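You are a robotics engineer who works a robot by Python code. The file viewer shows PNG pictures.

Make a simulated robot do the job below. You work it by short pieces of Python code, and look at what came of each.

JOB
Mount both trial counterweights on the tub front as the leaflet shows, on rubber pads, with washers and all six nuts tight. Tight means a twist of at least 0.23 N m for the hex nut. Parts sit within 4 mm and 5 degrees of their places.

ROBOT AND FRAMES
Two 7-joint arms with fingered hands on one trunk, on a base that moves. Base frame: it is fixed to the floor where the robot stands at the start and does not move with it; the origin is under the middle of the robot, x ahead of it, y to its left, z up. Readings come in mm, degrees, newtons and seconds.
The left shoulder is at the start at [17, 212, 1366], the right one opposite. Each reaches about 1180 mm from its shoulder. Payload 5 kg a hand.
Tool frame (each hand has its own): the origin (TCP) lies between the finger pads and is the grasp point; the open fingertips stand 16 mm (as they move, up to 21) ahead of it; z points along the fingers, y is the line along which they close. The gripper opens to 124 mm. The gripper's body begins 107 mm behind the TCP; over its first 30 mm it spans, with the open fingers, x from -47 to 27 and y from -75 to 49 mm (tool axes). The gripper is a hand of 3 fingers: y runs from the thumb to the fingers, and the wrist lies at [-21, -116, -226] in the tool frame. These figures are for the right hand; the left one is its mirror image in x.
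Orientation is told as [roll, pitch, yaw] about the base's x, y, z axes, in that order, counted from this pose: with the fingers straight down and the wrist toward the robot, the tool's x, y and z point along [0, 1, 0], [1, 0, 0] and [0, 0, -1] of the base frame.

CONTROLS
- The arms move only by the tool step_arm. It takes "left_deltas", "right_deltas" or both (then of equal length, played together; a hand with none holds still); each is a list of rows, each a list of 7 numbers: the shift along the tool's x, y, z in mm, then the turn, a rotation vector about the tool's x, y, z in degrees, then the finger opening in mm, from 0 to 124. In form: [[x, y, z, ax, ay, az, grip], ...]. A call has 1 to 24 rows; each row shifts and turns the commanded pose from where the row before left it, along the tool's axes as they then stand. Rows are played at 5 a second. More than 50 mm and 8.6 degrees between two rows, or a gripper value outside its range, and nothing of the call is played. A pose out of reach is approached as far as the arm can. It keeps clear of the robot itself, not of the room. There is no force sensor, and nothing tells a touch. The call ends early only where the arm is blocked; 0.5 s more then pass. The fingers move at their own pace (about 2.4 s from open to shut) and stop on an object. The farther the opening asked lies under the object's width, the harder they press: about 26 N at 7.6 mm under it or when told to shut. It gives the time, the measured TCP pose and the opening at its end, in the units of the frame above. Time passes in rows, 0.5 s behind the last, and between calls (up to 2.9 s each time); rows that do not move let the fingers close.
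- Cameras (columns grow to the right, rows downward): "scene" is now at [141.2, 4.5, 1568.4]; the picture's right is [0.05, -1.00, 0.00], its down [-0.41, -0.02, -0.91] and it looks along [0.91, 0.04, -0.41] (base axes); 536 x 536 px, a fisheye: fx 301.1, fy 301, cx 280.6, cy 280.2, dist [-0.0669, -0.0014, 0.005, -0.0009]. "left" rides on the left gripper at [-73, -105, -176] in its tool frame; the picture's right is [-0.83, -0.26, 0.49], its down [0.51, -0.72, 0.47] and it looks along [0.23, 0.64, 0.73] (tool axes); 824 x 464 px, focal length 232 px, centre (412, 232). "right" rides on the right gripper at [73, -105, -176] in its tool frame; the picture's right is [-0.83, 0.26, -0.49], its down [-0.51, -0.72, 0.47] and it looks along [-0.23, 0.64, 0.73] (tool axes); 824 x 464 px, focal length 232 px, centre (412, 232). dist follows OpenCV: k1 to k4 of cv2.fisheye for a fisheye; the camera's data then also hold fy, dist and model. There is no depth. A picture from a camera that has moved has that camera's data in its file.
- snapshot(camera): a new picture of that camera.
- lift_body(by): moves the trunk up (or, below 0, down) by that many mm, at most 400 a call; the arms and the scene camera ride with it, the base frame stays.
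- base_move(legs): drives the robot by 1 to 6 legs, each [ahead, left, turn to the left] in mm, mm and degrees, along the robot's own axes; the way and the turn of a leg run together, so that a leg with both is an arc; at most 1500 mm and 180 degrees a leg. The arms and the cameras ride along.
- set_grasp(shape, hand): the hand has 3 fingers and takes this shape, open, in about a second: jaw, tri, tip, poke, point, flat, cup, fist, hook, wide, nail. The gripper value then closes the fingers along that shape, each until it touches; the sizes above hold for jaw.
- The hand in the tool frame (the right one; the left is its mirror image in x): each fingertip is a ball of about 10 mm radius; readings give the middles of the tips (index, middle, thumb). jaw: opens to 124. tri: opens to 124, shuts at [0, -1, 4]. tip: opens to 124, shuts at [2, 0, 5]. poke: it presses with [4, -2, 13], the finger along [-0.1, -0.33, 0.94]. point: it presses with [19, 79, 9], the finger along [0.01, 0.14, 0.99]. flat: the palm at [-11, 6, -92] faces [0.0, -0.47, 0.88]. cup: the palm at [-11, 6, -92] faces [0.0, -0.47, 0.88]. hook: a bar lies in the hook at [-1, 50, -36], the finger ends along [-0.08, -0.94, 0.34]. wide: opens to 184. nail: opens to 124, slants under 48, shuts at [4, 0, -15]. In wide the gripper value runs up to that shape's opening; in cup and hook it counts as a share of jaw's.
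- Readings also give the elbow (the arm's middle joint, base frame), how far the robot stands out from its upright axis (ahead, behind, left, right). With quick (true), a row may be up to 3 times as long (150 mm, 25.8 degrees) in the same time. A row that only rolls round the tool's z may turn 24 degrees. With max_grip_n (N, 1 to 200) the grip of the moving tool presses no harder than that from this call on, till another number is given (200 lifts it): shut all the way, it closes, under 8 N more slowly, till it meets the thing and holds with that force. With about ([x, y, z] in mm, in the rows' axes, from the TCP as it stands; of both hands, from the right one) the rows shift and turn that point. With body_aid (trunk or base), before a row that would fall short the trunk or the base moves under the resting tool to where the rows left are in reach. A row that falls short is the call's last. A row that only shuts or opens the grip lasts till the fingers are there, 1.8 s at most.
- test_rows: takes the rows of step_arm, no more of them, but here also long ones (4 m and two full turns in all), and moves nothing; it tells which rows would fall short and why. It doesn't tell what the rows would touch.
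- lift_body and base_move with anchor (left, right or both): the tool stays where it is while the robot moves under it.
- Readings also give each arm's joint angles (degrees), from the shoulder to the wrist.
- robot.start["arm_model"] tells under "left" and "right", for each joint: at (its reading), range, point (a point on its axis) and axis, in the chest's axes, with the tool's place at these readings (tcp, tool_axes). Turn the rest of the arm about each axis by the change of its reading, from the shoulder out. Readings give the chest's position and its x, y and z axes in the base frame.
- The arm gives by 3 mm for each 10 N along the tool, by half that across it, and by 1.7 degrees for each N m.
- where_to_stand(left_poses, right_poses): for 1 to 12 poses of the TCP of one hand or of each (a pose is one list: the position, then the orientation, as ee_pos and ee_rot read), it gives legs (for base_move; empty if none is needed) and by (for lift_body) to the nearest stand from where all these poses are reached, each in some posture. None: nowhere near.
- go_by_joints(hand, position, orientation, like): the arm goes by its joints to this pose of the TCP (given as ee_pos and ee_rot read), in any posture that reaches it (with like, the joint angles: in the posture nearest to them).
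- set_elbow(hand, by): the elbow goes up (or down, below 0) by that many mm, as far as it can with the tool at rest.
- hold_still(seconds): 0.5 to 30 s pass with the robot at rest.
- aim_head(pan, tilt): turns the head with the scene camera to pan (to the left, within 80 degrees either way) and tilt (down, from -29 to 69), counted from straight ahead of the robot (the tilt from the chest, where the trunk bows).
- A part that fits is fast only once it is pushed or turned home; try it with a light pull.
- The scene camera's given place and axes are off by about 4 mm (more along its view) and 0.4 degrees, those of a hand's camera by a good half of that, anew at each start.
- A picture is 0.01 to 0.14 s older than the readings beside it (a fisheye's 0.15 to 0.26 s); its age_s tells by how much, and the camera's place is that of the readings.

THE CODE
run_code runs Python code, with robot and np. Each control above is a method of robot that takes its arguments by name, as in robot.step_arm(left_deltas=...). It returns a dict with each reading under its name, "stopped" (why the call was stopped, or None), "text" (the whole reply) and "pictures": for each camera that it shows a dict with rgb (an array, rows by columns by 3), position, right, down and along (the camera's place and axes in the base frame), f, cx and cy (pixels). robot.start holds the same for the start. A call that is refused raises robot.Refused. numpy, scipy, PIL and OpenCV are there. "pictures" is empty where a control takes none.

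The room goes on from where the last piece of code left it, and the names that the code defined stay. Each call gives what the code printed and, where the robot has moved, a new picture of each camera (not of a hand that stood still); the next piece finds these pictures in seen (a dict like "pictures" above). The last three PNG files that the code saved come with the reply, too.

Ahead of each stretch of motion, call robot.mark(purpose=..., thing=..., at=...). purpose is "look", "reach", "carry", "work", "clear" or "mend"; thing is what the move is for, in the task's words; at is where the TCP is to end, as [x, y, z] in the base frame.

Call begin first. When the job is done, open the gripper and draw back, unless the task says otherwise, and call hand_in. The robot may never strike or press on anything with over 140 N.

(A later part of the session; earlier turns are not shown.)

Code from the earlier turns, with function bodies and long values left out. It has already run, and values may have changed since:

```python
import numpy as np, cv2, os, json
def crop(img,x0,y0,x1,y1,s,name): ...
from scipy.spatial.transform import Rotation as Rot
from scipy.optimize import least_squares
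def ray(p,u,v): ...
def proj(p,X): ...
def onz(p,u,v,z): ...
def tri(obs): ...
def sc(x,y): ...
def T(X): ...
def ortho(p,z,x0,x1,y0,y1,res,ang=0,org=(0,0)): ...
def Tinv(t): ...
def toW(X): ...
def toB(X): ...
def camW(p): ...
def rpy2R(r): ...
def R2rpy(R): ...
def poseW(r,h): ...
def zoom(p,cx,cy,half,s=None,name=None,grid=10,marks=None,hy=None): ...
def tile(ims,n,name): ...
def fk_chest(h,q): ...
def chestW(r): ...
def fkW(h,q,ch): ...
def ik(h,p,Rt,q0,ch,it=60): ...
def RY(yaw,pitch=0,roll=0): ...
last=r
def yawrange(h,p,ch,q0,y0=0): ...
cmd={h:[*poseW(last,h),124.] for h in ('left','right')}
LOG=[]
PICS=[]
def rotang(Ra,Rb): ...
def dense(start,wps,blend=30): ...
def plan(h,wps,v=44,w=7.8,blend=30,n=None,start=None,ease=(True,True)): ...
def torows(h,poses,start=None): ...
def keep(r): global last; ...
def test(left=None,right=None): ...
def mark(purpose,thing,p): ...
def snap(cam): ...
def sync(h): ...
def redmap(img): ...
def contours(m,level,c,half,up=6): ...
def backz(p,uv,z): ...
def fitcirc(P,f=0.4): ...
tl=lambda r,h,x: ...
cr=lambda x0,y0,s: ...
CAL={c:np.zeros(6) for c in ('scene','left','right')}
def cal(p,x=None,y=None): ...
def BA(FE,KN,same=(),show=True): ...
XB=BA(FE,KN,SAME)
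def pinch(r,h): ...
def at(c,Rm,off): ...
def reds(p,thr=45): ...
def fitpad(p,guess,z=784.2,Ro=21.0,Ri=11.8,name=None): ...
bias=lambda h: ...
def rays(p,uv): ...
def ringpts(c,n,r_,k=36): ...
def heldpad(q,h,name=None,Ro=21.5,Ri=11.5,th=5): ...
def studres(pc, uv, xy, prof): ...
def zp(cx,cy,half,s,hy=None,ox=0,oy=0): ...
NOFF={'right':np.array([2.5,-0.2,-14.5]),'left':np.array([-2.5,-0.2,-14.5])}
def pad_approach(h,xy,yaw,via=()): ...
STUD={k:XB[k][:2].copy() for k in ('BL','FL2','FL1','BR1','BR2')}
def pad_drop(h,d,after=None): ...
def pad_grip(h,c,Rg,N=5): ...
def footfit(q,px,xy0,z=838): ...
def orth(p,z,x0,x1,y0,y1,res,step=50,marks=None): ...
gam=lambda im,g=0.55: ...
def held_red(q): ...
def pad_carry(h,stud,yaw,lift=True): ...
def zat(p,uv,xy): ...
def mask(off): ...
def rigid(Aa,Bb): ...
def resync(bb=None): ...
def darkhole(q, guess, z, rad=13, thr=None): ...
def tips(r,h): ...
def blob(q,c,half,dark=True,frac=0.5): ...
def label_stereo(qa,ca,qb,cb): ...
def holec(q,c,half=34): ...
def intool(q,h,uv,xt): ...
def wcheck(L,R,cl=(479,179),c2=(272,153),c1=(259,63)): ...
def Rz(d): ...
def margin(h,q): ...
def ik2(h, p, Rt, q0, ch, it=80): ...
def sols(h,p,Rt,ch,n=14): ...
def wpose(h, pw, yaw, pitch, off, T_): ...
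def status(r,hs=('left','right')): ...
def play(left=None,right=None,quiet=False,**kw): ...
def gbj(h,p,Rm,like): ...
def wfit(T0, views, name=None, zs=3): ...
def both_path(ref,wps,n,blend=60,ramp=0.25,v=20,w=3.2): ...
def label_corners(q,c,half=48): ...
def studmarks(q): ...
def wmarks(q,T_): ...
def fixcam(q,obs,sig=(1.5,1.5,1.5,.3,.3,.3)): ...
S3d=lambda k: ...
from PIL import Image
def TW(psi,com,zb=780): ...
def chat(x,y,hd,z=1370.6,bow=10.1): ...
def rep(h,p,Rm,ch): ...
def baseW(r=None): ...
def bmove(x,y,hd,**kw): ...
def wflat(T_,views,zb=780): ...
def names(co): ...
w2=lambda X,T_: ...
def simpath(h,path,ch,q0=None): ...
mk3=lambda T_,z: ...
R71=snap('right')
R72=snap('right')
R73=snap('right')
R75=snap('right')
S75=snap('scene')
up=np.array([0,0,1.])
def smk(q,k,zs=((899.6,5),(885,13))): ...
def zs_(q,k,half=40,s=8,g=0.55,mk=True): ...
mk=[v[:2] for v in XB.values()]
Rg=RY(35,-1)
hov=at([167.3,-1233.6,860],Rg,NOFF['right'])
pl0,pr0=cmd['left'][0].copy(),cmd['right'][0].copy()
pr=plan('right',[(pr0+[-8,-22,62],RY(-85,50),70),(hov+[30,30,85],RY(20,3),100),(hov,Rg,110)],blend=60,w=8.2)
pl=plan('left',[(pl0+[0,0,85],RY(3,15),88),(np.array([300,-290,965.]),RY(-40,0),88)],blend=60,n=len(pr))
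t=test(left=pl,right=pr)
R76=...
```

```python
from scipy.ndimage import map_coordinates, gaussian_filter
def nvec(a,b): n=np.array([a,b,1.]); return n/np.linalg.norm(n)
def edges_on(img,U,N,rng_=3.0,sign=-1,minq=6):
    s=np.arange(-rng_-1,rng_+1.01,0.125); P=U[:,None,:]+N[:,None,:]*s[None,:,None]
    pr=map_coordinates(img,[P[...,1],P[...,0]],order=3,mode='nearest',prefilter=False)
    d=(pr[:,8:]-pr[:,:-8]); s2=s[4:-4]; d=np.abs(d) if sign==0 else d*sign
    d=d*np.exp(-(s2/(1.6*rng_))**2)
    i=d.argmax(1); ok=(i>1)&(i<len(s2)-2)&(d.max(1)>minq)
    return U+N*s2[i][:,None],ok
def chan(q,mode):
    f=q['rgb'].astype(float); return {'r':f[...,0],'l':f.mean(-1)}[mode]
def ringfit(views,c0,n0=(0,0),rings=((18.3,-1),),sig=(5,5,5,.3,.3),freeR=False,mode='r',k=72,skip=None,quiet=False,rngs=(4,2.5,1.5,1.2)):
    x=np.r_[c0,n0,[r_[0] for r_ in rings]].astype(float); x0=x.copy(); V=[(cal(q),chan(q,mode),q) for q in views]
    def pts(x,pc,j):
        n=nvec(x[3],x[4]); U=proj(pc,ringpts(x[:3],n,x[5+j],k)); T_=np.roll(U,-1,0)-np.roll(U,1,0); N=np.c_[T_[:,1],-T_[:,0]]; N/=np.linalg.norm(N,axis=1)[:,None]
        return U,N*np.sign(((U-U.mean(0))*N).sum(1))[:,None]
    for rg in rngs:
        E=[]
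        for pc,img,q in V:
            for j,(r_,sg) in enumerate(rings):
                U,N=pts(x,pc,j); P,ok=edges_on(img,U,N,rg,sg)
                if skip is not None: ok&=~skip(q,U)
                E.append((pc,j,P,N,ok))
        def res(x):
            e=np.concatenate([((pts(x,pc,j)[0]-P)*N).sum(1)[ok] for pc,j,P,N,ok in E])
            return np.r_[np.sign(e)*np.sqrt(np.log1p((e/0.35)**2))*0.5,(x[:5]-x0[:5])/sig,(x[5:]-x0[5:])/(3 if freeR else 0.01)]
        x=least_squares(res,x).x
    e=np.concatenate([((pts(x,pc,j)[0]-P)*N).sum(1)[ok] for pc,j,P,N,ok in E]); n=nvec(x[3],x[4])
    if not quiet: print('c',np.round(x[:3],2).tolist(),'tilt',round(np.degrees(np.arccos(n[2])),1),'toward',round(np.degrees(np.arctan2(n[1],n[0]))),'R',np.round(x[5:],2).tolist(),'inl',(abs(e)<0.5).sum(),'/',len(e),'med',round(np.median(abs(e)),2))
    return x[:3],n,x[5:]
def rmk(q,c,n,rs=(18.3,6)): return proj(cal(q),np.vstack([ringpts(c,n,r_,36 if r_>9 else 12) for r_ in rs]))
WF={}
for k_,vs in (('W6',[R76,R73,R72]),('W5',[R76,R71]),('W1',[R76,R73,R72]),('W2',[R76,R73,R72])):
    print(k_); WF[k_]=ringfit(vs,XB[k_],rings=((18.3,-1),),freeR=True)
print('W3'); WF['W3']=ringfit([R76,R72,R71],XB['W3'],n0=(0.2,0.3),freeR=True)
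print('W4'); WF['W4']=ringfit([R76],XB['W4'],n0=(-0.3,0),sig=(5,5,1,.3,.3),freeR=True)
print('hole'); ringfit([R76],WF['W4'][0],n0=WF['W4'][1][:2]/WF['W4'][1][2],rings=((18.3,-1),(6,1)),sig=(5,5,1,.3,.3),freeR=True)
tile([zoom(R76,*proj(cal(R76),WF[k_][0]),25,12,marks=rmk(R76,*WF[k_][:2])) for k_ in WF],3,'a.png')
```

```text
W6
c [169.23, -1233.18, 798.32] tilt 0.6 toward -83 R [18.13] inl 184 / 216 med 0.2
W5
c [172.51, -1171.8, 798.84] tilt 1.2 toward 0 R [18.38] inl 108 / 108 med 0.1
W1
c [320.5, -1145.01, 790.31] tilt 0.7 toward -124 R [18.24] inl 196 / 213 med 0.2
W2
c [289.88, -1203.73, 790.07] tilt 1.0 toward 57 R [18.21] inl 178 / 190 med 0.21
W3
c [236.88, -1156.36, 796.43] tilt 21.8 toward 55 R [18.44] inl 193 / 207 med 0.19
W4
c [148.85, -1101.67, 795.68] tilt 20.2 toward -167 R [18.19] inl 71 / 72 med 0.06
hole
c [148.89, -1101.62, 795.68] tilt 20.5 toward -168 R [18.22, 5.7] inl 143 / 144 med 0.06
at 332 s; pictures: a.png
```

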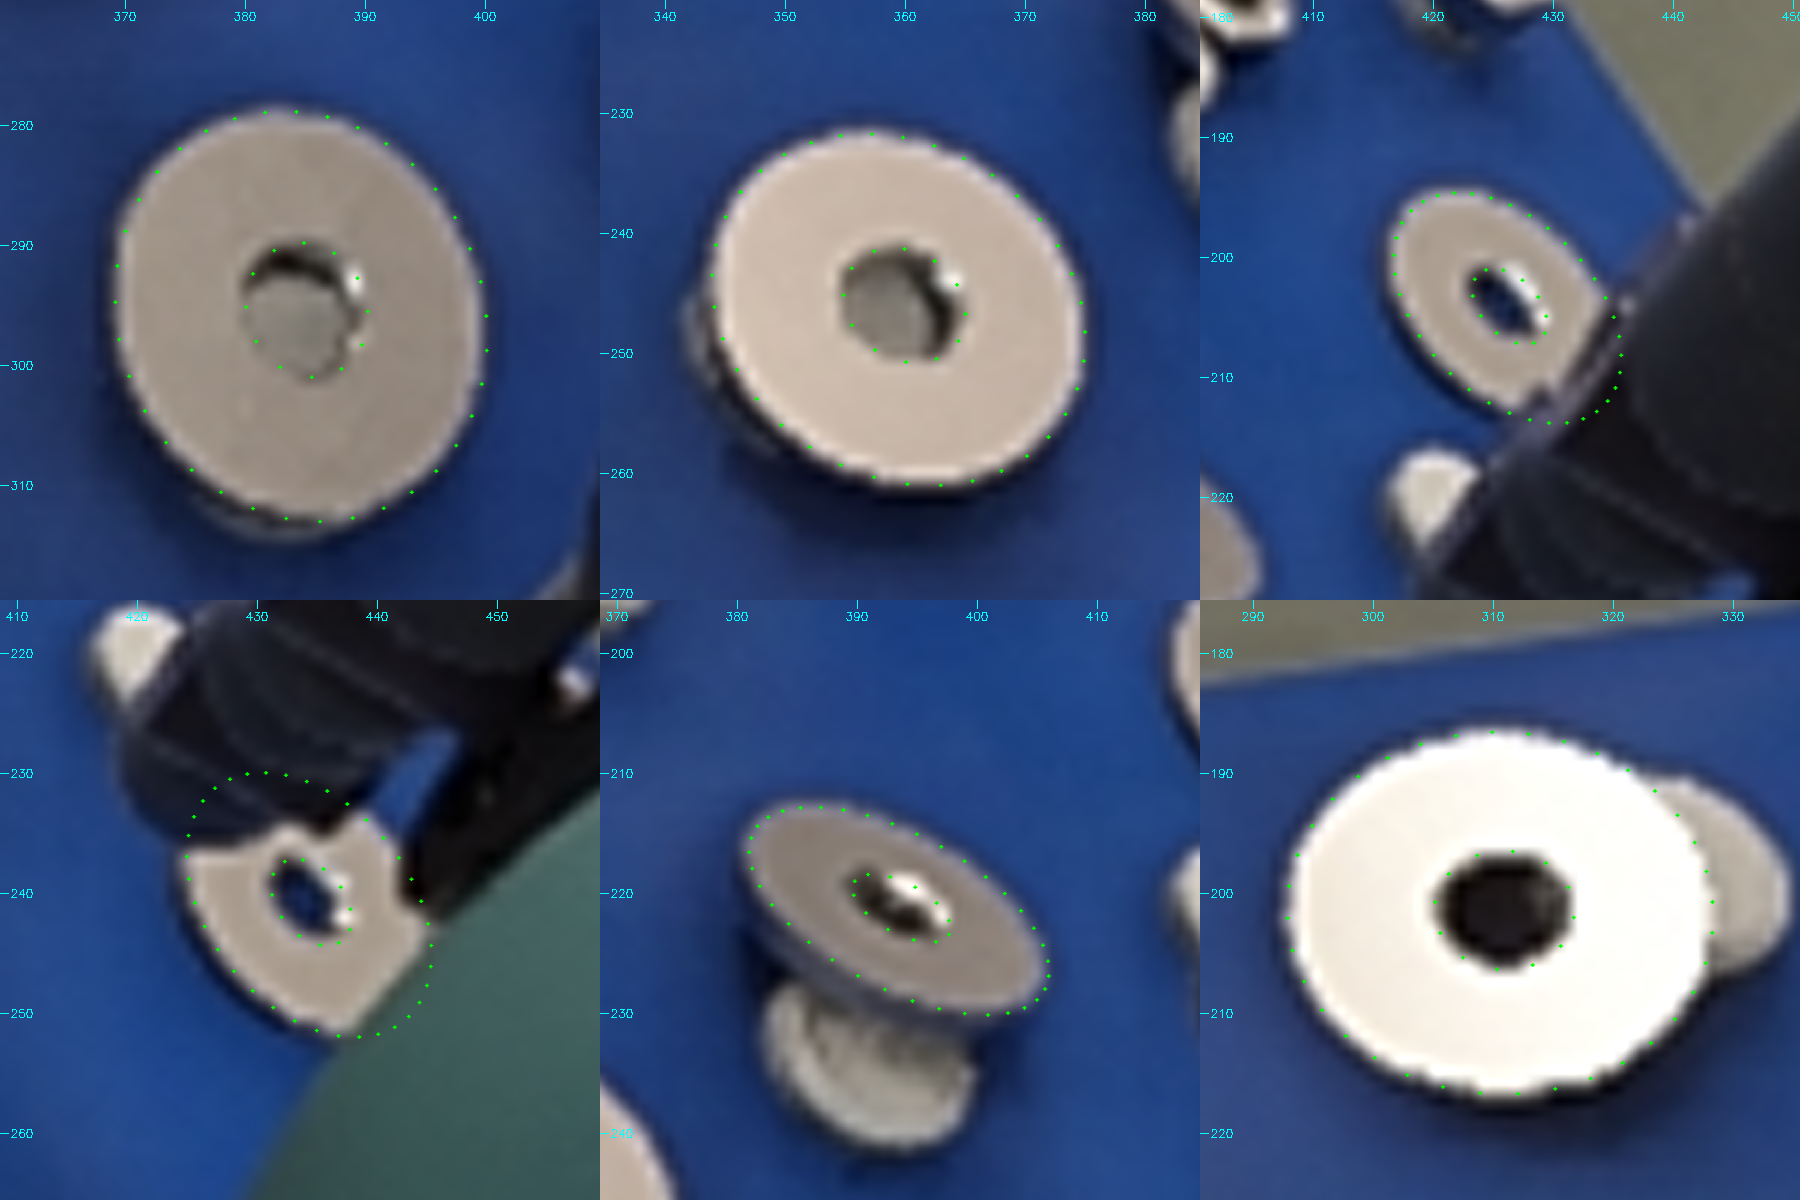

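```python
prev=None
for l in LOG:
    if l.get('right_shape')=='nail' and l['t']<140:
        g=l['right_grip_width']
        if prev is None or abs(g-prev)>1.5: print(l['t'],g,l['right_fingertips'],np.round(tips(l,'right')[[0,2],2],1))
        prev=g
c=[q for q in PICS if q['cam']=='right' and q['read'] and q['read'].get('right_shape')=='nail' and q['read']['t']<140]
print([(q['read']['t'],q['read']['right_grip_width']) for q in c])
a1=[q for q in c if 45<q['read']['right_grip_width']<55][0]; a2=[q for q in c if q['read']['right_grip_width']<45][2]
tile([gam(zoom(a1,410,280,55,8),0.7),gam(zoom(a2,410,280,55,8),0.7)],2,'a.png')
```

```text
14.7 116.2 [[0.8, 71.1, 3.1], [-14.1, -4.2, -55.8], [0.8, -72.2, 1.8]] [1043.6 1044.7]
18.6 59.9 [[1.0, 38.8, -5.1], [-13.2, -4.3, -56.4], [1.1, -41.2, -6.4]] [855.5 856.8]
20.1 44.3 [[2.9, 30.0, -13.3], [-13.1, -4.2, -58.7], [2.5, -31.6, -14.0]] [801.7 802.4]
21.9 48.9 [[3.1, 33.9, -13.6], [-12.6, -3.5, -56.9], [2.1, -35.0, -15.7]] [912.1 914.3]
26.5 36.4 [[4.0, 27.1, -15.0], [-12.2, -3.8, -63.3], [2.9, -28.5, -17.9]] [790.3 792.2]
27.9 34.8 [[3.9, 26.3, -13.2], [-13.7, -3.4, -71.3], [3.3, -29.2, -15.8]] [824.  825.6]
37.0 48.8 [[2.7, 35.7, -14.3], [-13.0, -3.9, -57.2], [2.0, -35.3, -14.5]] [945.8 944.8]
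42.7 37.4 [[3.8, 26.7, -14.7], [-13.0, -3.9, -57.2], [2.5, -29.1, -15.7]] [790.9 791. ]
44.0 32.1 [[3.0, 25.7, -14.4], [-13.3, -4.5, -69.7], [3.3, -28.3, -15.9]] [816.1 816.8]
50.4 49.0 [[3.3, 35.3, -14.7], [-13.2, -4.2, -59.3], [3.0, -35.6, -16.6]] [868.2 868.9]
[(18.6, 59.9), (20.1, 44.3), (20.1, 44.3), (21.9, 48.9), (24.2, 48.9), (26.5, 36.4), (27.9, 34.8), (31.6, 34.4), (32.8, 34.4), (34.5, 34.3), (37.0, 48.8), (40.9, 48.8), (44.0, 32.1), (47.6, 32.2), (50.4, 49.0), (52.9, 48.8)]
at 332 s; pictures: a.png
```

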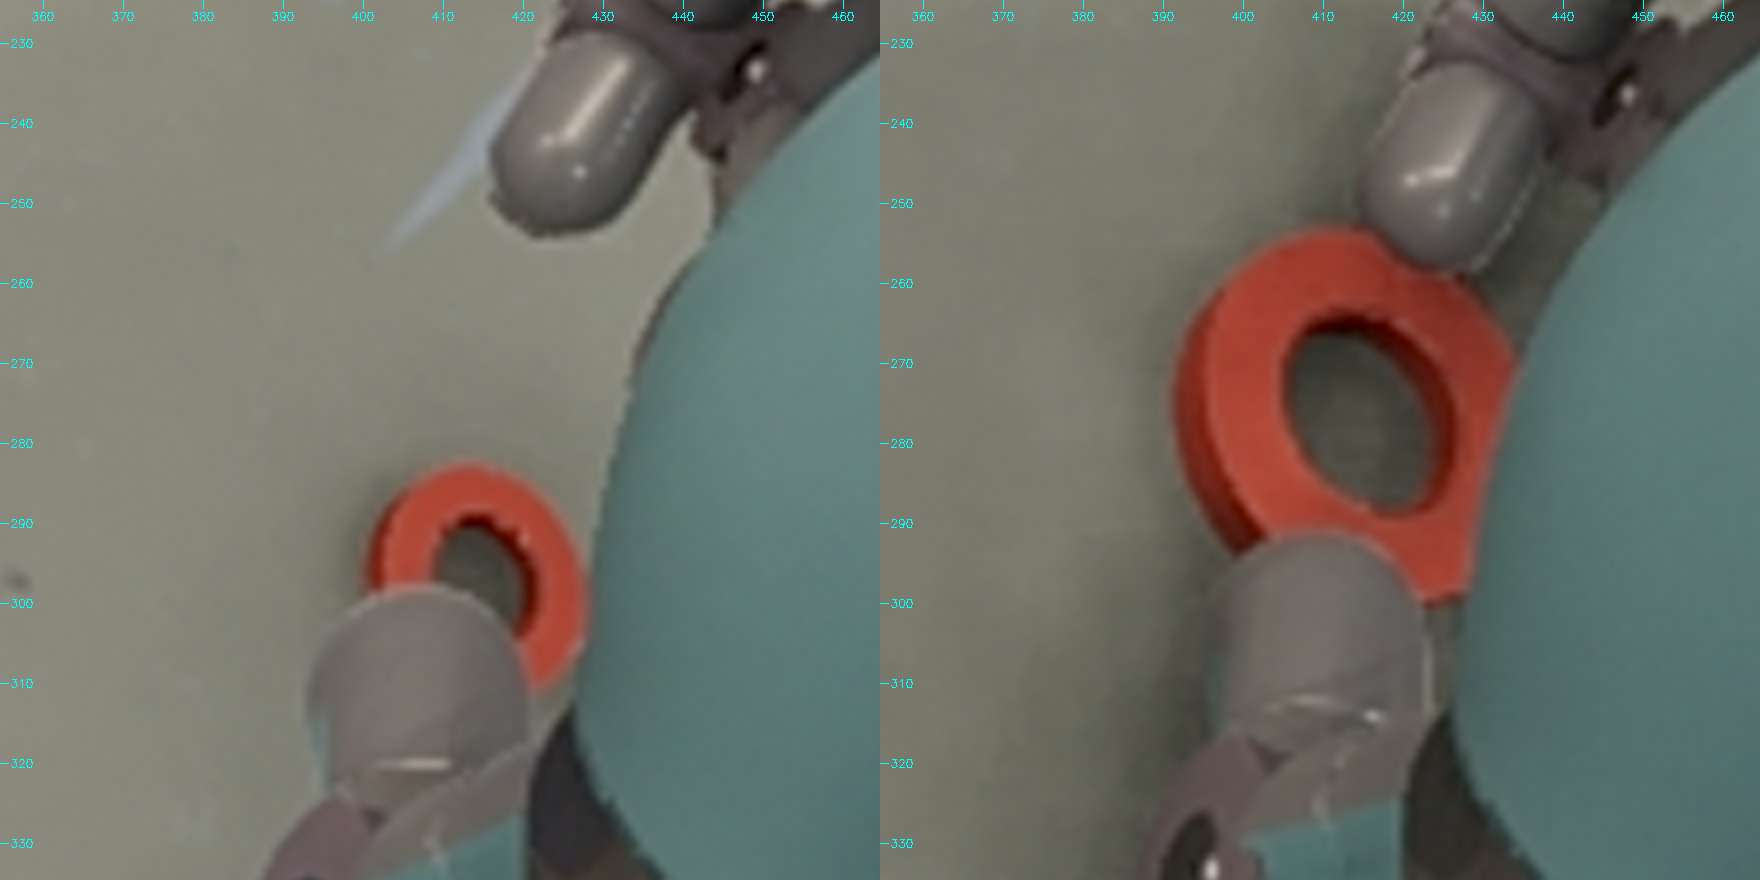

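```python
NO=np.array([3.0,-0.4,-14.8])
def wgoal(c,Rg,dz): return at(np.array(c)+dz*(-Rg[:,2]),Rg,NO)
c6,n6,_=ringfit([R76],WF['W6'][0],sig=(5,5,0.3,.05,.05),rings=((18.2,-1),))
Rg=RY(35,-1); g=wgoal(c6,Rg,0.0)
path=plan('right',[(g+[0,0,22],Rg,48)],n=7,ease=(True,False))
path+=plan('right',[(g,Rg,48)],n=4,start=path[-1],ease=(False,True))
for x in path: x[2]=48
r=play(right=path,max_grip_n=5); print(pinch(r,'right'))
R77=snap('right'); c,n,_=ringfit([R77],c6,sig=(5,5,0.5,.1,.1),rings=((18.2,-1),))
a_,b_=pinch(r,'right'); print('washer from pinch centre (tool axes)',(c-(a_+b_)/2)@Rg)
zoom(R77,412,275,45,10,'a.png',marks=rmk(R77,c,n))
```

```text
c [169.07, -1232.86, 798.32] tilt 0.4 toward -45 R [18.2] inl 72 / 72 med 0.06
t334.3 right p [  170.6 -1236.7   783.7] rpy [-0.6 -0.8 35. ] dp [-0.7 -1.7  0.2] dr [-0.61, -0.18, -0.01] g 48.3 tips [[2.8, 33.9, -15.6], [-13.7, -3.9, -57.3], [4.3, -34.6, -15.9]]
(array([  196.5, -1214.9,   799.7]), array([  139.5, -1253. ,   799.1]))
c [168.56, -1232.95, 798.11] tilt 1.0 toward -41 R [18.2] inl 63 / 72 med 0.09
washer from pinch centre (tool axes) [0.5 1.  1.3]
at 334 s; pictures: scene, right, a.png
```

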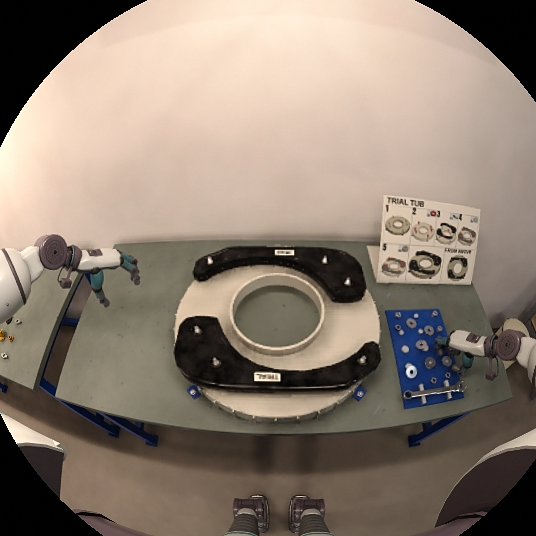

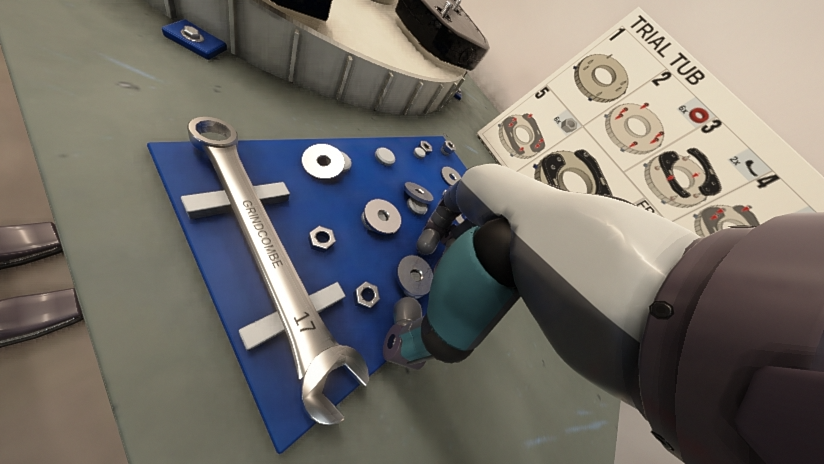

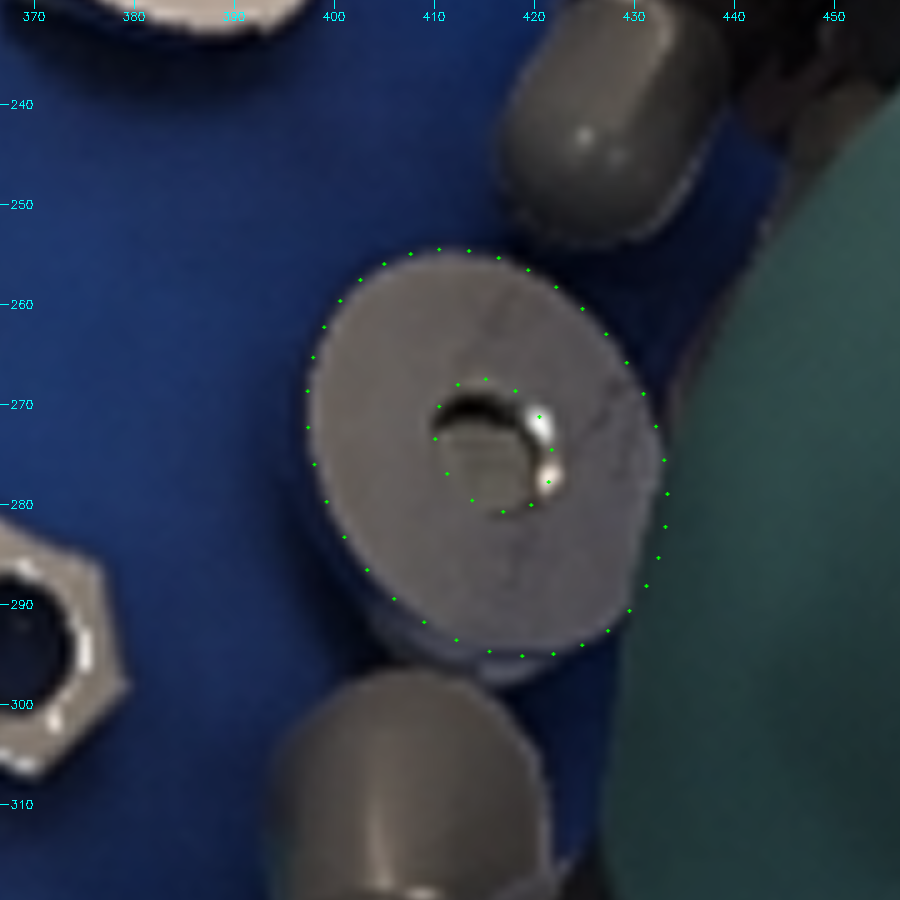

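```python
p0=cmd['right'][0].copy()
r=play(right=[[p0,Rg,0]],max_grip_n=5)
mark('carry','washer',at([*STUD['FR'],892],Rg,NO))
r=play(right=[[p0+[0,0,z],Rg,0] for z in (4,12,20,28)])
R78=snap('right')
def heldw(q,h='right',guess=None,quiet=False,**kw):
    a_,b_=pinch(q['read'],h); p,Rm=poseW(q['read'],h); c0=(a_+b_)/2+Rm[:,2]*1.5 if guess is None else p+Rm@guess[0]
    n0=-Rm[:,2] if guess is None else Rm@guess[1]
    c,n,_=ringfit([q],c0,n0=n0[:2]/n0[2],rings=((18.2,0),),sig=(2,2,2,.3,.3),quiet=quiet,**kw)
    if not quiet: print('in tool',np.round((c-p)@Rm,2).tolist(),'normal',np.round(np.degrees(n@Rm)[:2],1).tolist(),'from pinch',np.round((c-(a_+b_)/2)@Rm,1).tolist())
    return c,n,(c-p)@Rm,n@Rm
c,n,ct,nt=heldw(R78)
tile([gam(zoom(R78,414,277,30,14,marks=rmk(R78,c,n)),0.7),gam(zoom(R78,414,277,30,14),0.7)],2,'a.png')
```

```text
t335.8 right p [  170.5 -1236.8   784.2] rpy [-0.6 -0.8 35. ] dp [-0.8 -1.9  0.7] dr [-0.61, -0.18, -0.01] g 30.2 tips [[4.0, 23.2, -15.2], [-13.0, -5.5, -63.3], [2.7, -26.6, -17.2]]
t337.0 right p [  169.9 -1237.7   811.5] rpy [-0.6 -0.8 35. ] dp [-1.4 -2.7 -0. ] dr [-0.61, -0.18, -0.01] g 25.8 tips [[5.6, 21.7, -14.1], [-13.4, -2.5, -68.6], [2.7, -25.2, -15.7]]
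c [166.0, -1232.03, 824.26] tilt 15.7 toward 109 R [18.2] inl 39 / 52 med 0.25
in tool [6.71, 0.2, -12.83] normal [14.3, 5.1] from pinch [2.6, 2.0, 2.1]
at 337 s; pictures: scene, right, a.png
```

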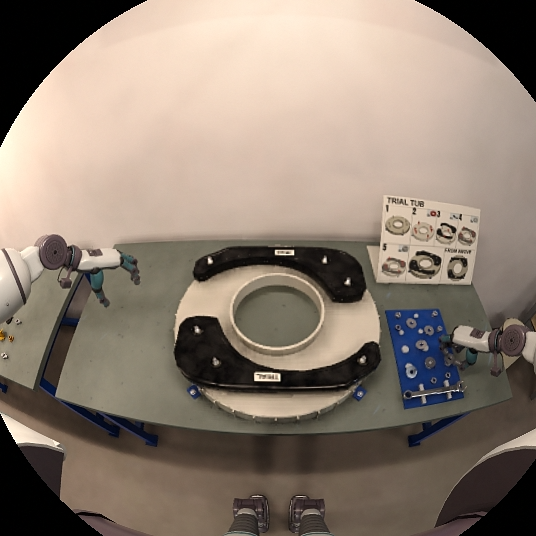

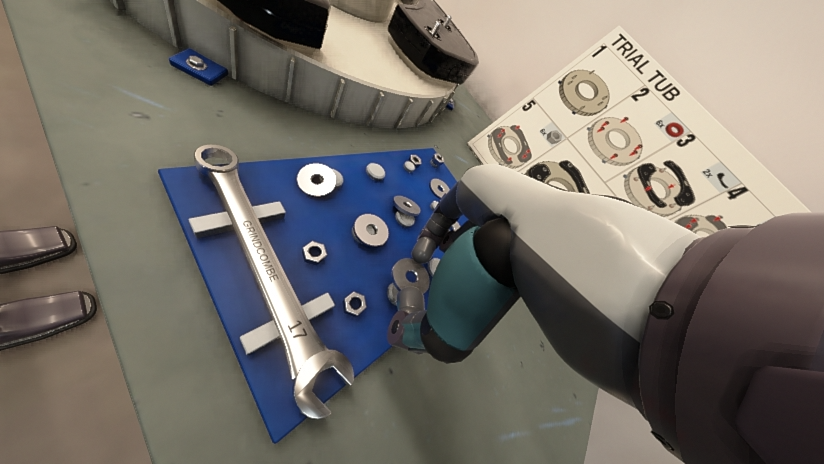

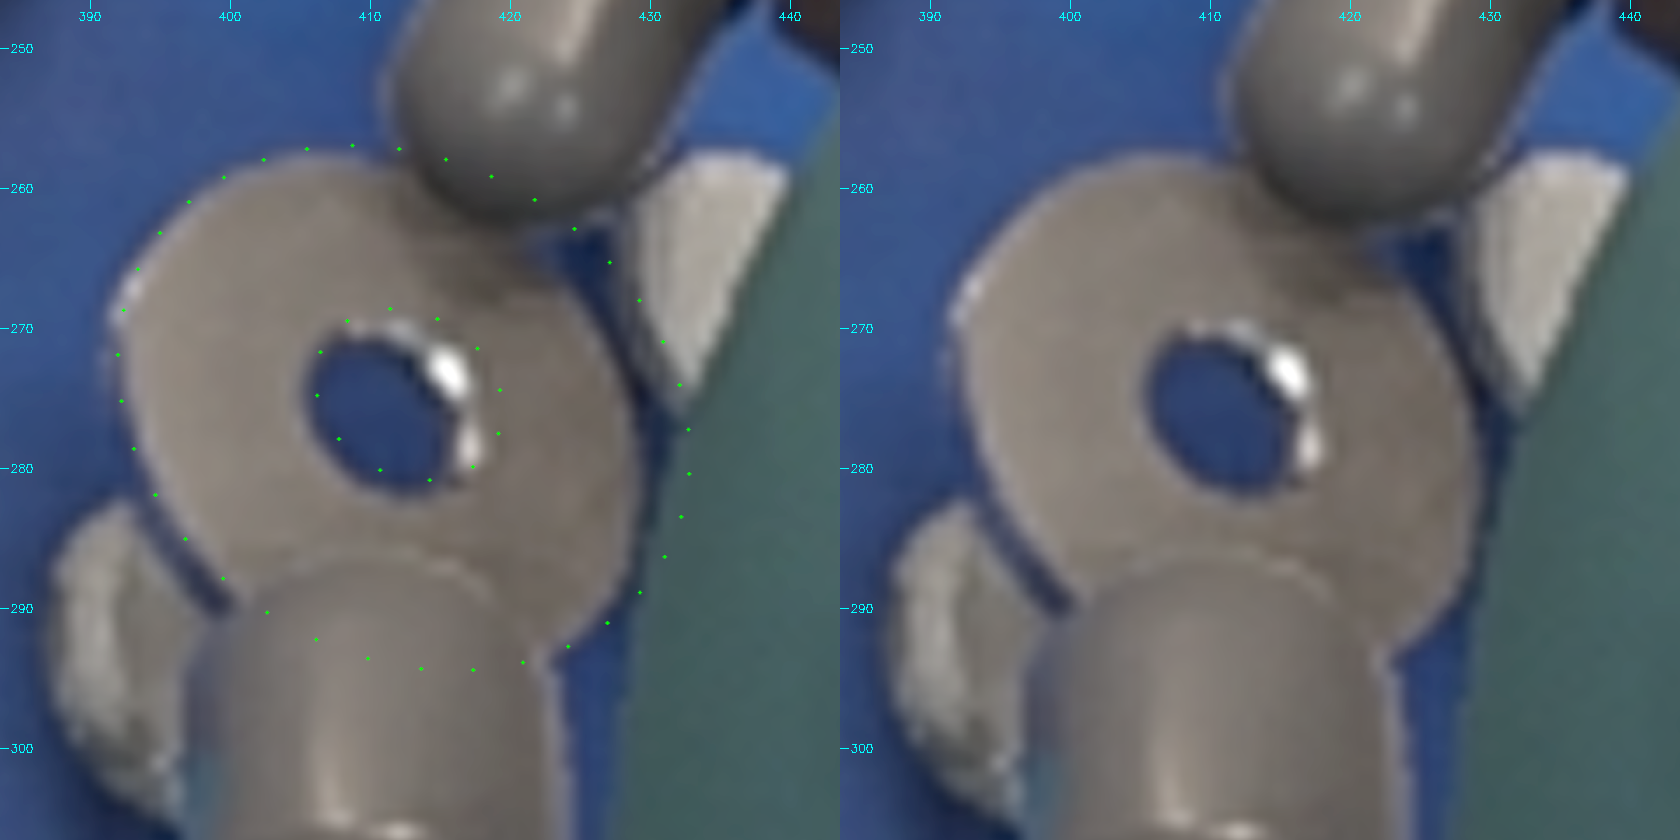

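```python
def fmask(q,U,h=None):
    h=h or q['cam']; pc=cal(q); a_,b_=pinch(q['read'],h); Rm=poseW(q['read'],h)[1]; m=np.zeros(len(U),bool)
    for c,sg,r_ in ((a_,1,10.3),(b_,-1,11.5)):
        for t in (0,6,12,18):
            X=c+t*(0.75*sg*Rm[:,1]-0.66*Rm[:,2]); u=proj(pc,X); m|=np.linalg.norm(U-u,axis=1)<(r_+1.2)*232/((X-pc['position'])@pc['along'])
    uu=U[:,0] if h=='right' else 824-U[:,0]
    return m|(uu>np.interp(U[:,1],[250,265,280,300,320],[442,434,429,426,425]))
def heldw(q,h='right',guess=None,quiet=False,sig=(2,2,2,.3,.3)):
    a_,b_=pinch(q['read'],h); p,Rm=poseW(q['read'],h); pc=cal(q); best=None
    if guess is None: starts=[((a_+b_)/2+Rm@[dx,0,dz],-Rm[:,2]) for dx in (-2,0,2) for dz in (2,6)]
    else: starts=[(p+Rm@guess[0],Rm@guess[1])]
    img=chan(q,'r')
    for c0,n0 in starts:
        c,n,_=ringfit([q],c0,n0=n0[:2]/n0[2],rings=((18.2,-1),),sig=sig,quiet=True,skip=fmask,rngs=(3,2,1.5,1.2))
        U=proj(pc,ringpts(c,n,18.2,72)); N=U-U.mean(0); N/=np.linalg.norm(N,axis=1)[:,None]; P,ok=edges_on(img,U,N,1.2,-1); ok&=~fmask(q,U)
        s=(np.linalg.norm(P-U,axis=1)[ok]<0.35).sum()
        if best is None or s>best[0]: best=(s,c,n,(~fmask(q,U)).sum())
    s,c,n,tot=best
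    if not quiet: print('inl',s,'/',tot,'c',np.round(c,2).tolist(),'in tool',np.round((c-p)@Rm,2).tolist(),'normal',np.round(np.degrees(n@Rm)[:2],1).tolist(),'from pinch',np.round((c-(a_+b_)/2)@Rm,1).tolist())
    return c,n,(c-p)@Rm,n@Rm
c,n,ct,nt=heldw(R78)
a_,b_=pinch(R78['read'],'right')
def ball(q,X,r_=10):
    pc=cal(q); d=X-pc['position']; return proj(pc,ringpts(X,d/np.linalg.norm(d),r_,24))
gam_=lambda im:gam(im,0.7)
Image.fromarray(gam_(zoom(R78,414,277,35,14,marks=np.vstack([rmk(R78,c,n),ball(R78,a_),ball(R78,b_)])))).save('a.png')
```

```text
inl 38 / 41 c [167.38, -1232.17, 819.93] in tool [5.85, 1.19, -8.48] normal [3.3, 5.7] from pinch [1.7, 2.9, 6.4]
at 337 s; pictures: a.png
```

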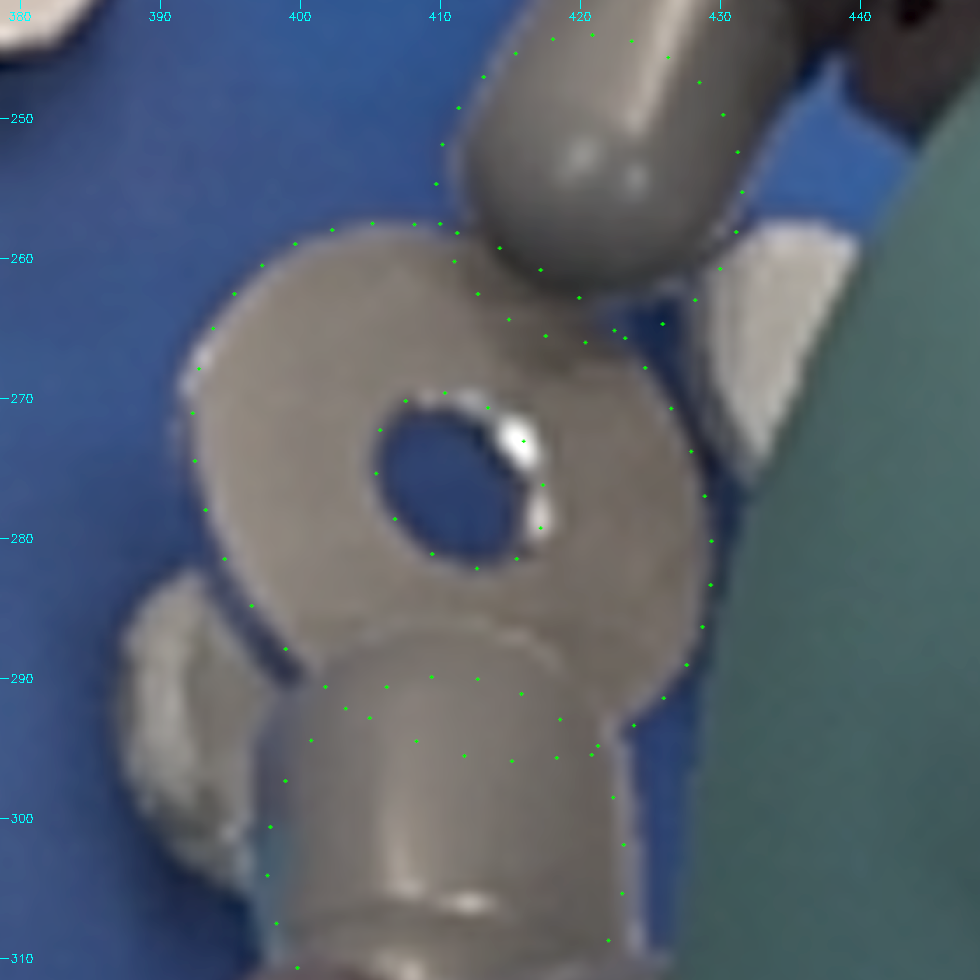

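```python
TH=3.5; ZT=898.5
def level(yaw,nt):
    # hand orientation near RY(yaw) in which the held part's normal nt (tool axes) points straight up
    Rm=RY(yaw); n=Rm@nt; ax=np.cross(n,up); s=np.linalg.norm(ax)
    return Rot.from_rotvec(ax/s*np.arcsin(s)).as_matrix()@Rm
def carry_to(h,k,yaw,ct,nt,hz=14,side=25,th=TH,zc=945):
    Rh=level(yaw,nt); sx=1 if h=='right' else -1
    u=Rh[:,0]*sx; u[2]=0; u/=np.linalg.norm(u)
    A_=at(np.r_[STUD[k],ZT+hz+th]-side*u,Rh,ct)-bias(h)*0.5; p0,R_0=cmd[h][0].copy(),cmd[h][1]
    d=A_-p0; d[2]=0; L=np.linalg.norm(d); d/=L
    mid=lambda t:R_0@Rot.from_rotvec(Rot.from_matrix(R_0.T@Rh).as_rotvec()*t).as_matrix()
    path=plan(h,[(np.r_[(p0+d*min(45,L*.2))[:2],zc-15],mid(.15),0),(A_-d*min(60,L*.25)+[0,0,zc-A_[2]-10],mid(.9),0),(A_,Rh,0)],v=42,blend=55)
    r=play(**{h:path}); return snap(h)
R79=carry_to('right','FR',35,ct,nt)
c,n,ct,nt=heldw(R79,guess=(ct,nt))
tile([gam_(zoom(R79,398,277,45,10,marks=np.vstack([rmk(R79,c,n),smk(R79,'FR',((ZT,5),(884.5,13)))]))),gam_(zoom(R79,378,270,25,18))],2,'a.png')
```

```text
t339.7 right p [ 171.8 -954.1  908. ] rpy [ 3.  -5.4 34.8] dp [-0.3  0.1  0.9] dr [-0.49, 0.07, -0.07] g 25.8 tips [[5.6, 21.7, -14.1], [-13.4, -2.5, -68.6], [2.7, -25.2, -15.7]]
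inl 16 / 43 c [167.69, -949.99, 916.3] in tool [6.13, -0.3, -8.05] normal [6.2, 7.6] from pinch [2.0, 1.5, 6.8]
at 340 s; pictures: scene, right, a.png
```

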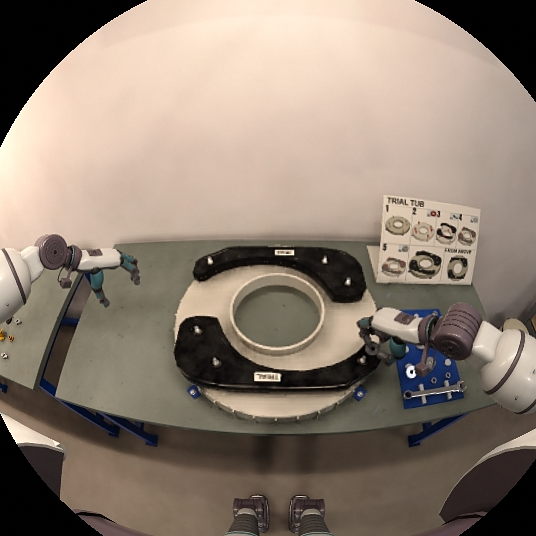

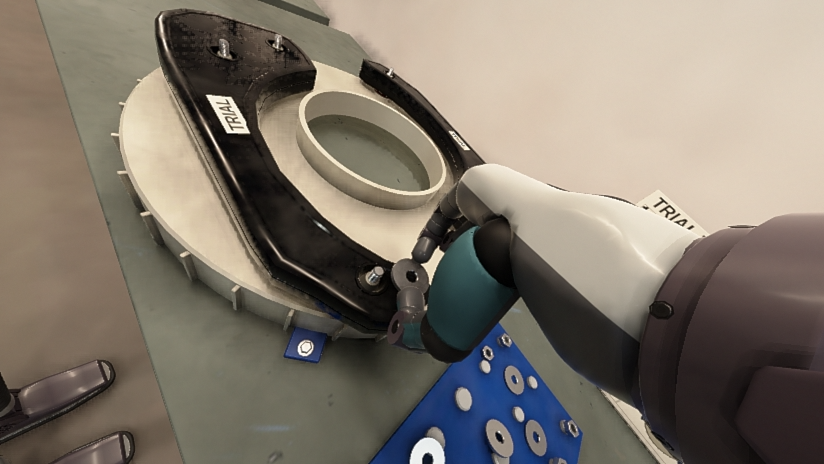

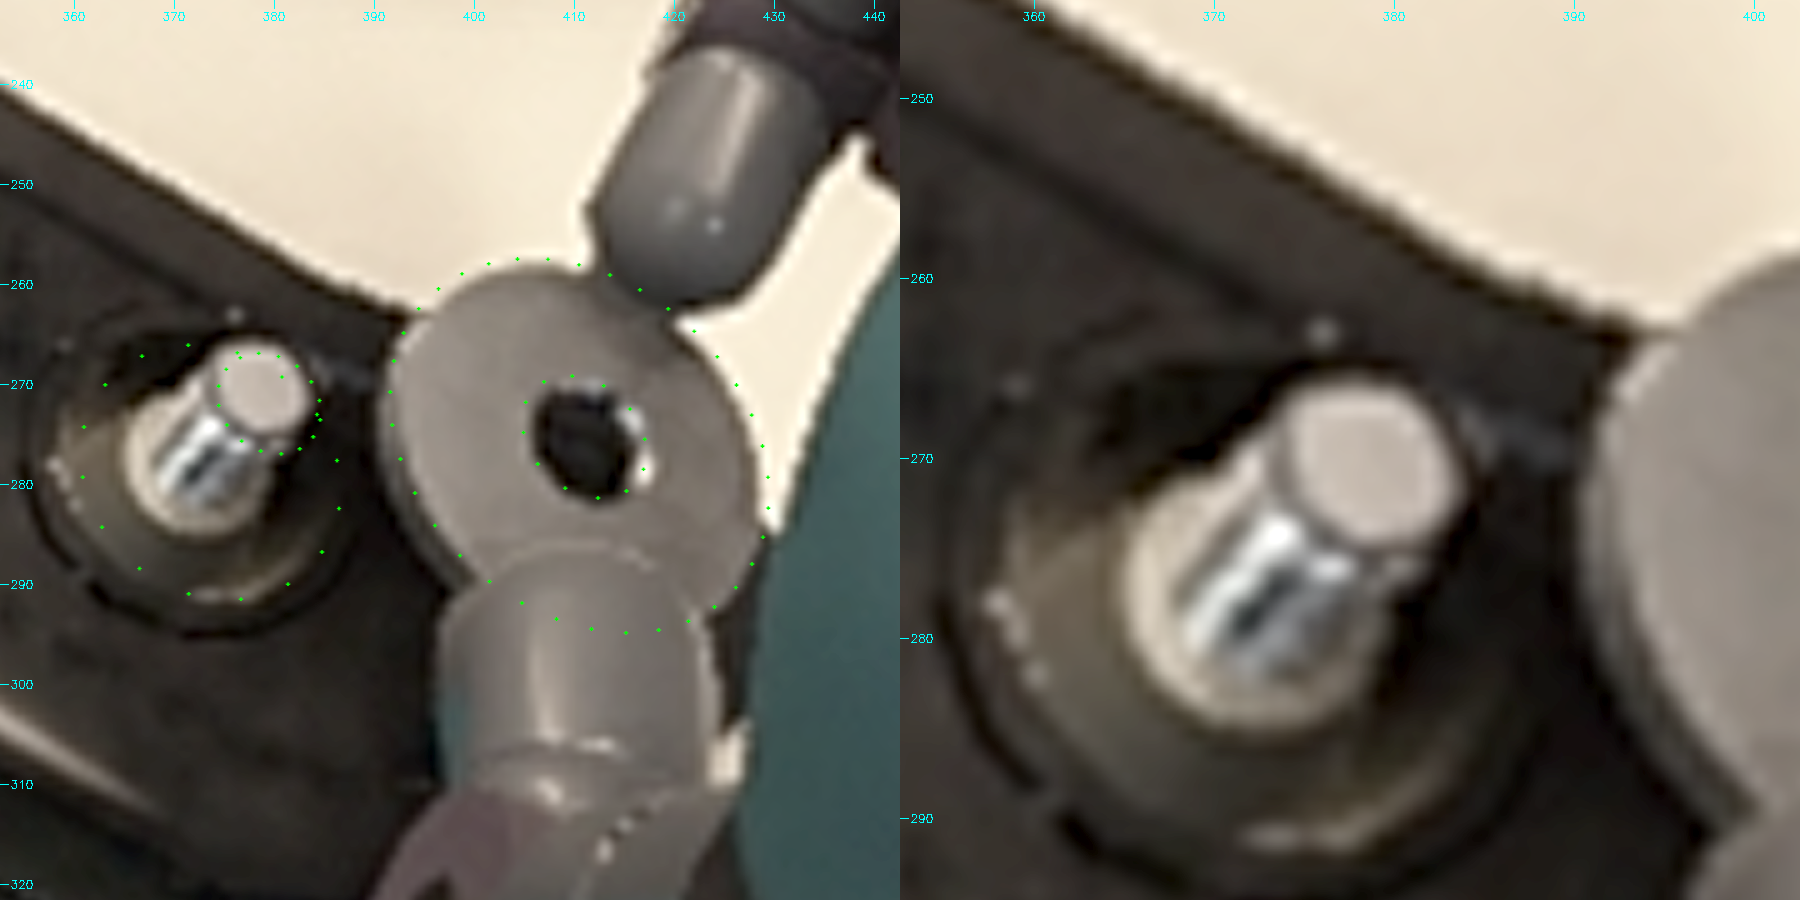

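```python
c,n,ct,nt=heldw(R78,quiet=True)
def studfit(q,k,z=ZT,R_=4.3,rad=3.0):
    pc=cal(q); img=chan(q,'l'); best=None
    # coarse: a bright disc inside a darker rim
    for dx in np.arange(-rad,rad+.1,0.5):
        for dy in np.arange(-rad,rad+.1,0.5):
            X=np.r_[STUD[k]+[dx,dy],z]; f=lambda r_:map_coordinates(img,proj(pc,ringpts(X,up,r_,24)).T[::-1],order=1)
            i1,i2,o=f(R_-1.0),f(1.8),f(R_+1.0); s=np.minimum(i1-o,60).mean()-0.7*np.r_[i1,i2].std()
            if best is None or s>best[0]: best=(s,X)
    c,n,R_=ringfit([q],best[1],rings=((R_,-1),),sig=(3,3,0.01,.001,.001),mode='l',k=36,freeR=True,rngs=(1.5,1.0,1.0))
    return c,R_[0]
S,Rs=studfit(R79,'FR'); print(tri([(cal(R79),*proj(cal(R79),S)),(cal(R75),566.3,421.8)]))
im1=gam_(zoom(R79,378,272,20,15,marks=proj(cal(R79),ringpts(S,up,Rs,18))))
def camtool(q,h): p,Rm=poseW(q['read'],h); return (cal(q)['position']-p)@Rm
def on_ray(q,h,S,ct,nt,gap,th=TH):
    # commanded position that puts the hole's lower centre on the camera's ray to S, gap above it
    p,Rm=poseW(last,h); hb=ct-nt*th; d=Rm@(camtool(q,h)-hb); d/=d[2]
    return cmd[h][0]+(S+d*gap-(p+Rm@hb)),d
B,dv=on_ray(R79,'right',S,ct,nt,5); Rh=cmd['right'][1]
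r=play(right=plan('right',[(B+[0,0,6],Rh,0),(B,Rh,0)],n=5,blend=8))
R80=snap('right'); p,Rm=poseW(r,'right'); print('miss',on_ray(R80,'right',S,ct,nt,5)[0]-cmd['right'][0])
tile([im1,gam_(zoom(R80,411,276,20,15,marks=proj(cal(R80),ringpts(S,up,Rs,18)))),gam_(zoom(R80,411,276,20,15))],3,'a.png')
```

```text
c [154.47, -928.82, 898.5] tilt 0.0 toward 4 R [4.23] inl 36 / 36 med 0.1
(array([ 153.3, -930.2,  899.5]), [array([0.2, 1.2]), array([-0.5,  0.8])])
t341.1 right p [ 152.4 -936.   896.7] rpy [ 3.  -5.5 34.8] dp [-1.1 -1.8 -0.6] dr [-0.44, -0.01, -0.07] g 25.8 tips [[5.6, 21.7, -14.1], [-13.4, -2.5, -68.6], [2.7, -25.2, -15.7]]
miss [0.8 2.  1.5]
at 341 s; pictures: scene, right, a.png
```

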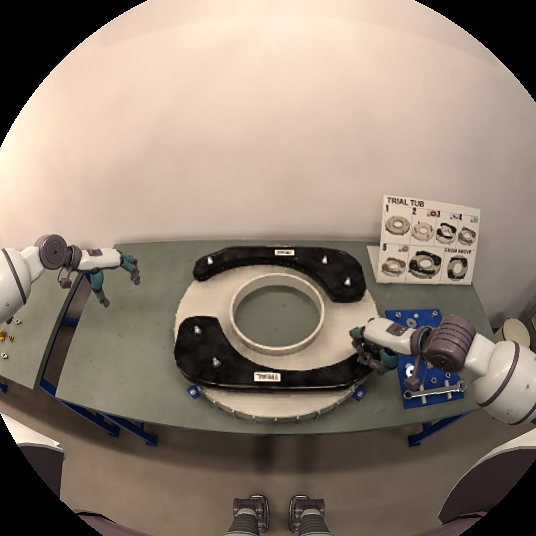

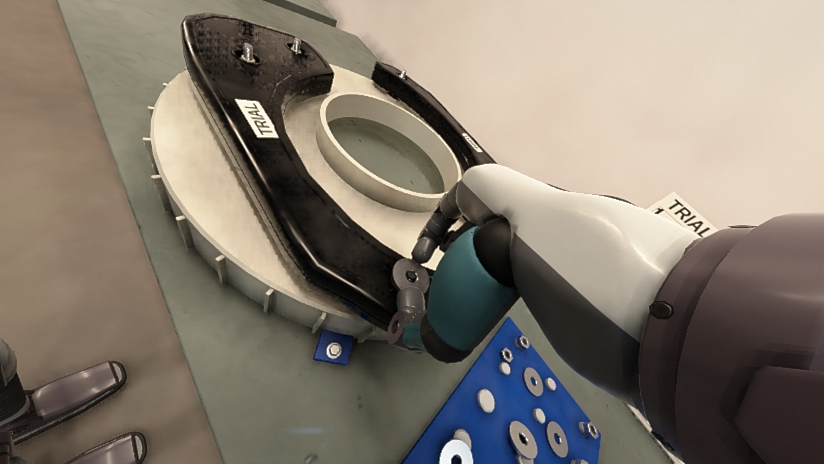

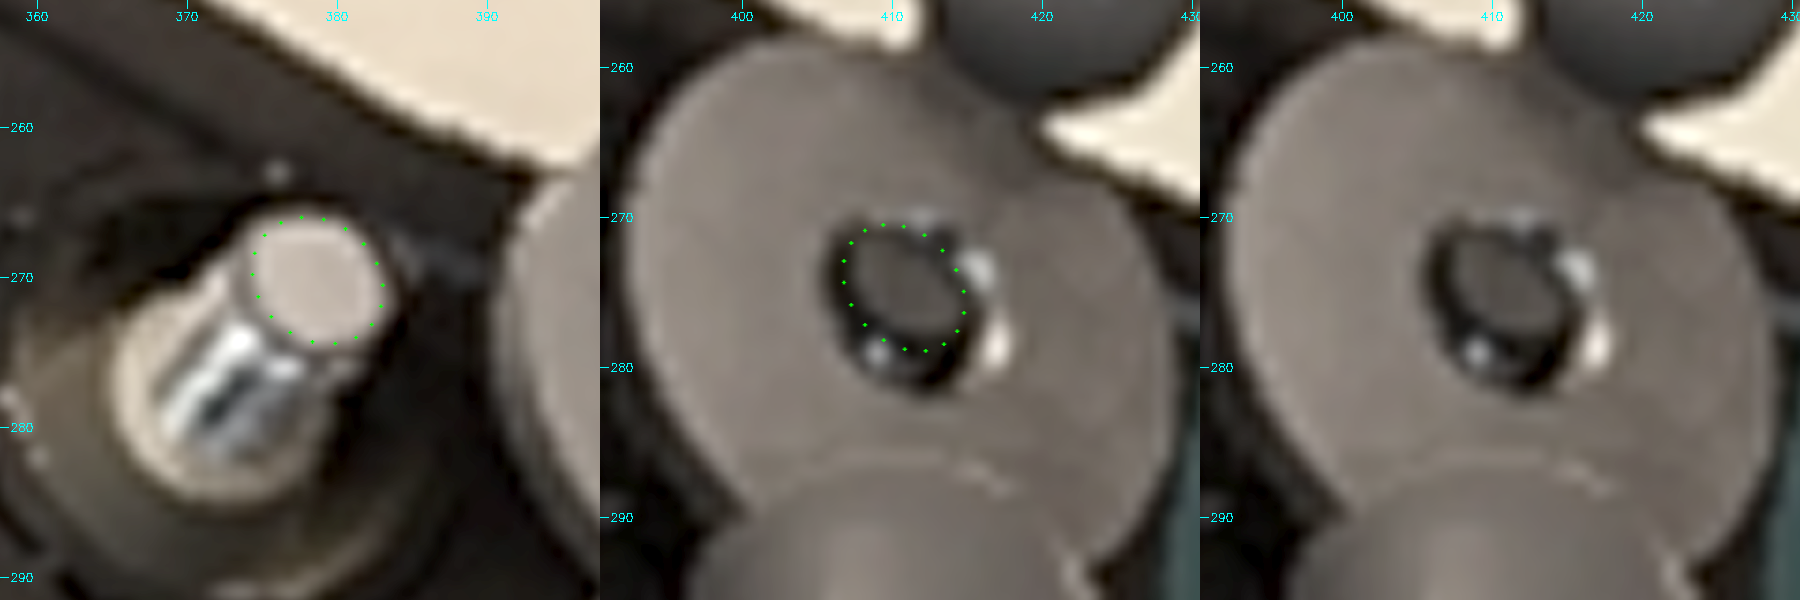

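```python
def stud_in_hole(q,h,S0,ct,nt,Rh_=6.0,th=TH,R_=4.25):
    pc=cal(q); p,Rm=poseW(q['read'],h); c=p+Rm@ct; n=Rm@nt; img=chan(q,'l')
    def hid(q_,U):
        D=rays(pc,U); o=pc['position']; f=lambda cc:np.linalg.norm(o+D*(((cc-o)@n)/(D@n))[:,None]-cc,axis=1)
        return (f(c)>Rh_-0.9)|(f(c-n*th)>Rh_-0.5)
    best=None
    for dx in np.arange(-2.5,2.6,0.25):
        for dy in np.arange(-2.5,2.6,0.25):
            X=S0+[dx,dy,0]; Ui,Uo=proj(pc,ringpts(X,up,R_-0.7,36)),proj(pc,ringpts(X,up,R_+0.7,36)); v=~hid(q,Uo)&~hid(q,Ui)
            s=np.clip(map_coordinates(img,Ui.T[::-1],order=1)-map_coordinates(img,Uo.T[::-1],order=1),-30,30)[v].sum()-3*(dx*dx+dy*dy)
            if best is None or s>best[0]: best=(s,X,v.sum())
    print('stud seen',np.round(best[1],2).tolist(),'shift',np.round(best[1]-S0,2).tolist(),'score',round(best[0]),best[2]); return best[1]
S1=stud_in_hole(R80,'right',S,ct,nt)
im1=gam_(zoom(R80,411,276,15,20,marks=proj(cal(R80),ringpts(S1,up,Rs,18))))
B,dv=on_ray(R80,'right',S1,ct,nt,1.0); print(B-cmd['right'][0],dv)
r=play(right=plan('right',[(B,Rh,0)],n=3))
R81=snap('right'); S2=stud_in_hole(R81,'right',S1,ct,nt); print('miss',on_ray(R81,'right',S2,ct,nt,1)[0]-cmd['right'][0])
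p,Rm=poseW(r,'right')
tile([im1,gam_(zoom(R81,411,276,15,20,marks=np.vstack([proj(cal(R81),ringpts(S2,up,Rs,18)),proj(cal(R81),p+Rm@(ct-nt*TH))]))),gam_(zoom(R81,411,276,15,20))],3,'a.png')
```

```text
stud seen [155.72, -928.07, 898.5] shift [1.25, 0.75, 0.0] score 315 12
[ 5.3  3.2 -2.5] [-0.8 -0.1  1. ]
t342.3 right p [ 157.  -932.1  892.2] rpy [ 3.  -5.4 34.9] dp [-1.8 -1.2 -2.5] dr [-0.49, 0.07, 0.03] g 25.7 tips [[5.6, 21.7, -14.1], [-13.4, -2.5, -68.6], [2.7, -25.2, -15.7]]
stud seen [157.72, -927.57, 898.5] shift [2.0, 0.5, 0.0] score 310 15
miss [ 2.8 -0.2  2. ]
at 342 s; pictures: scene, right, a.png
```

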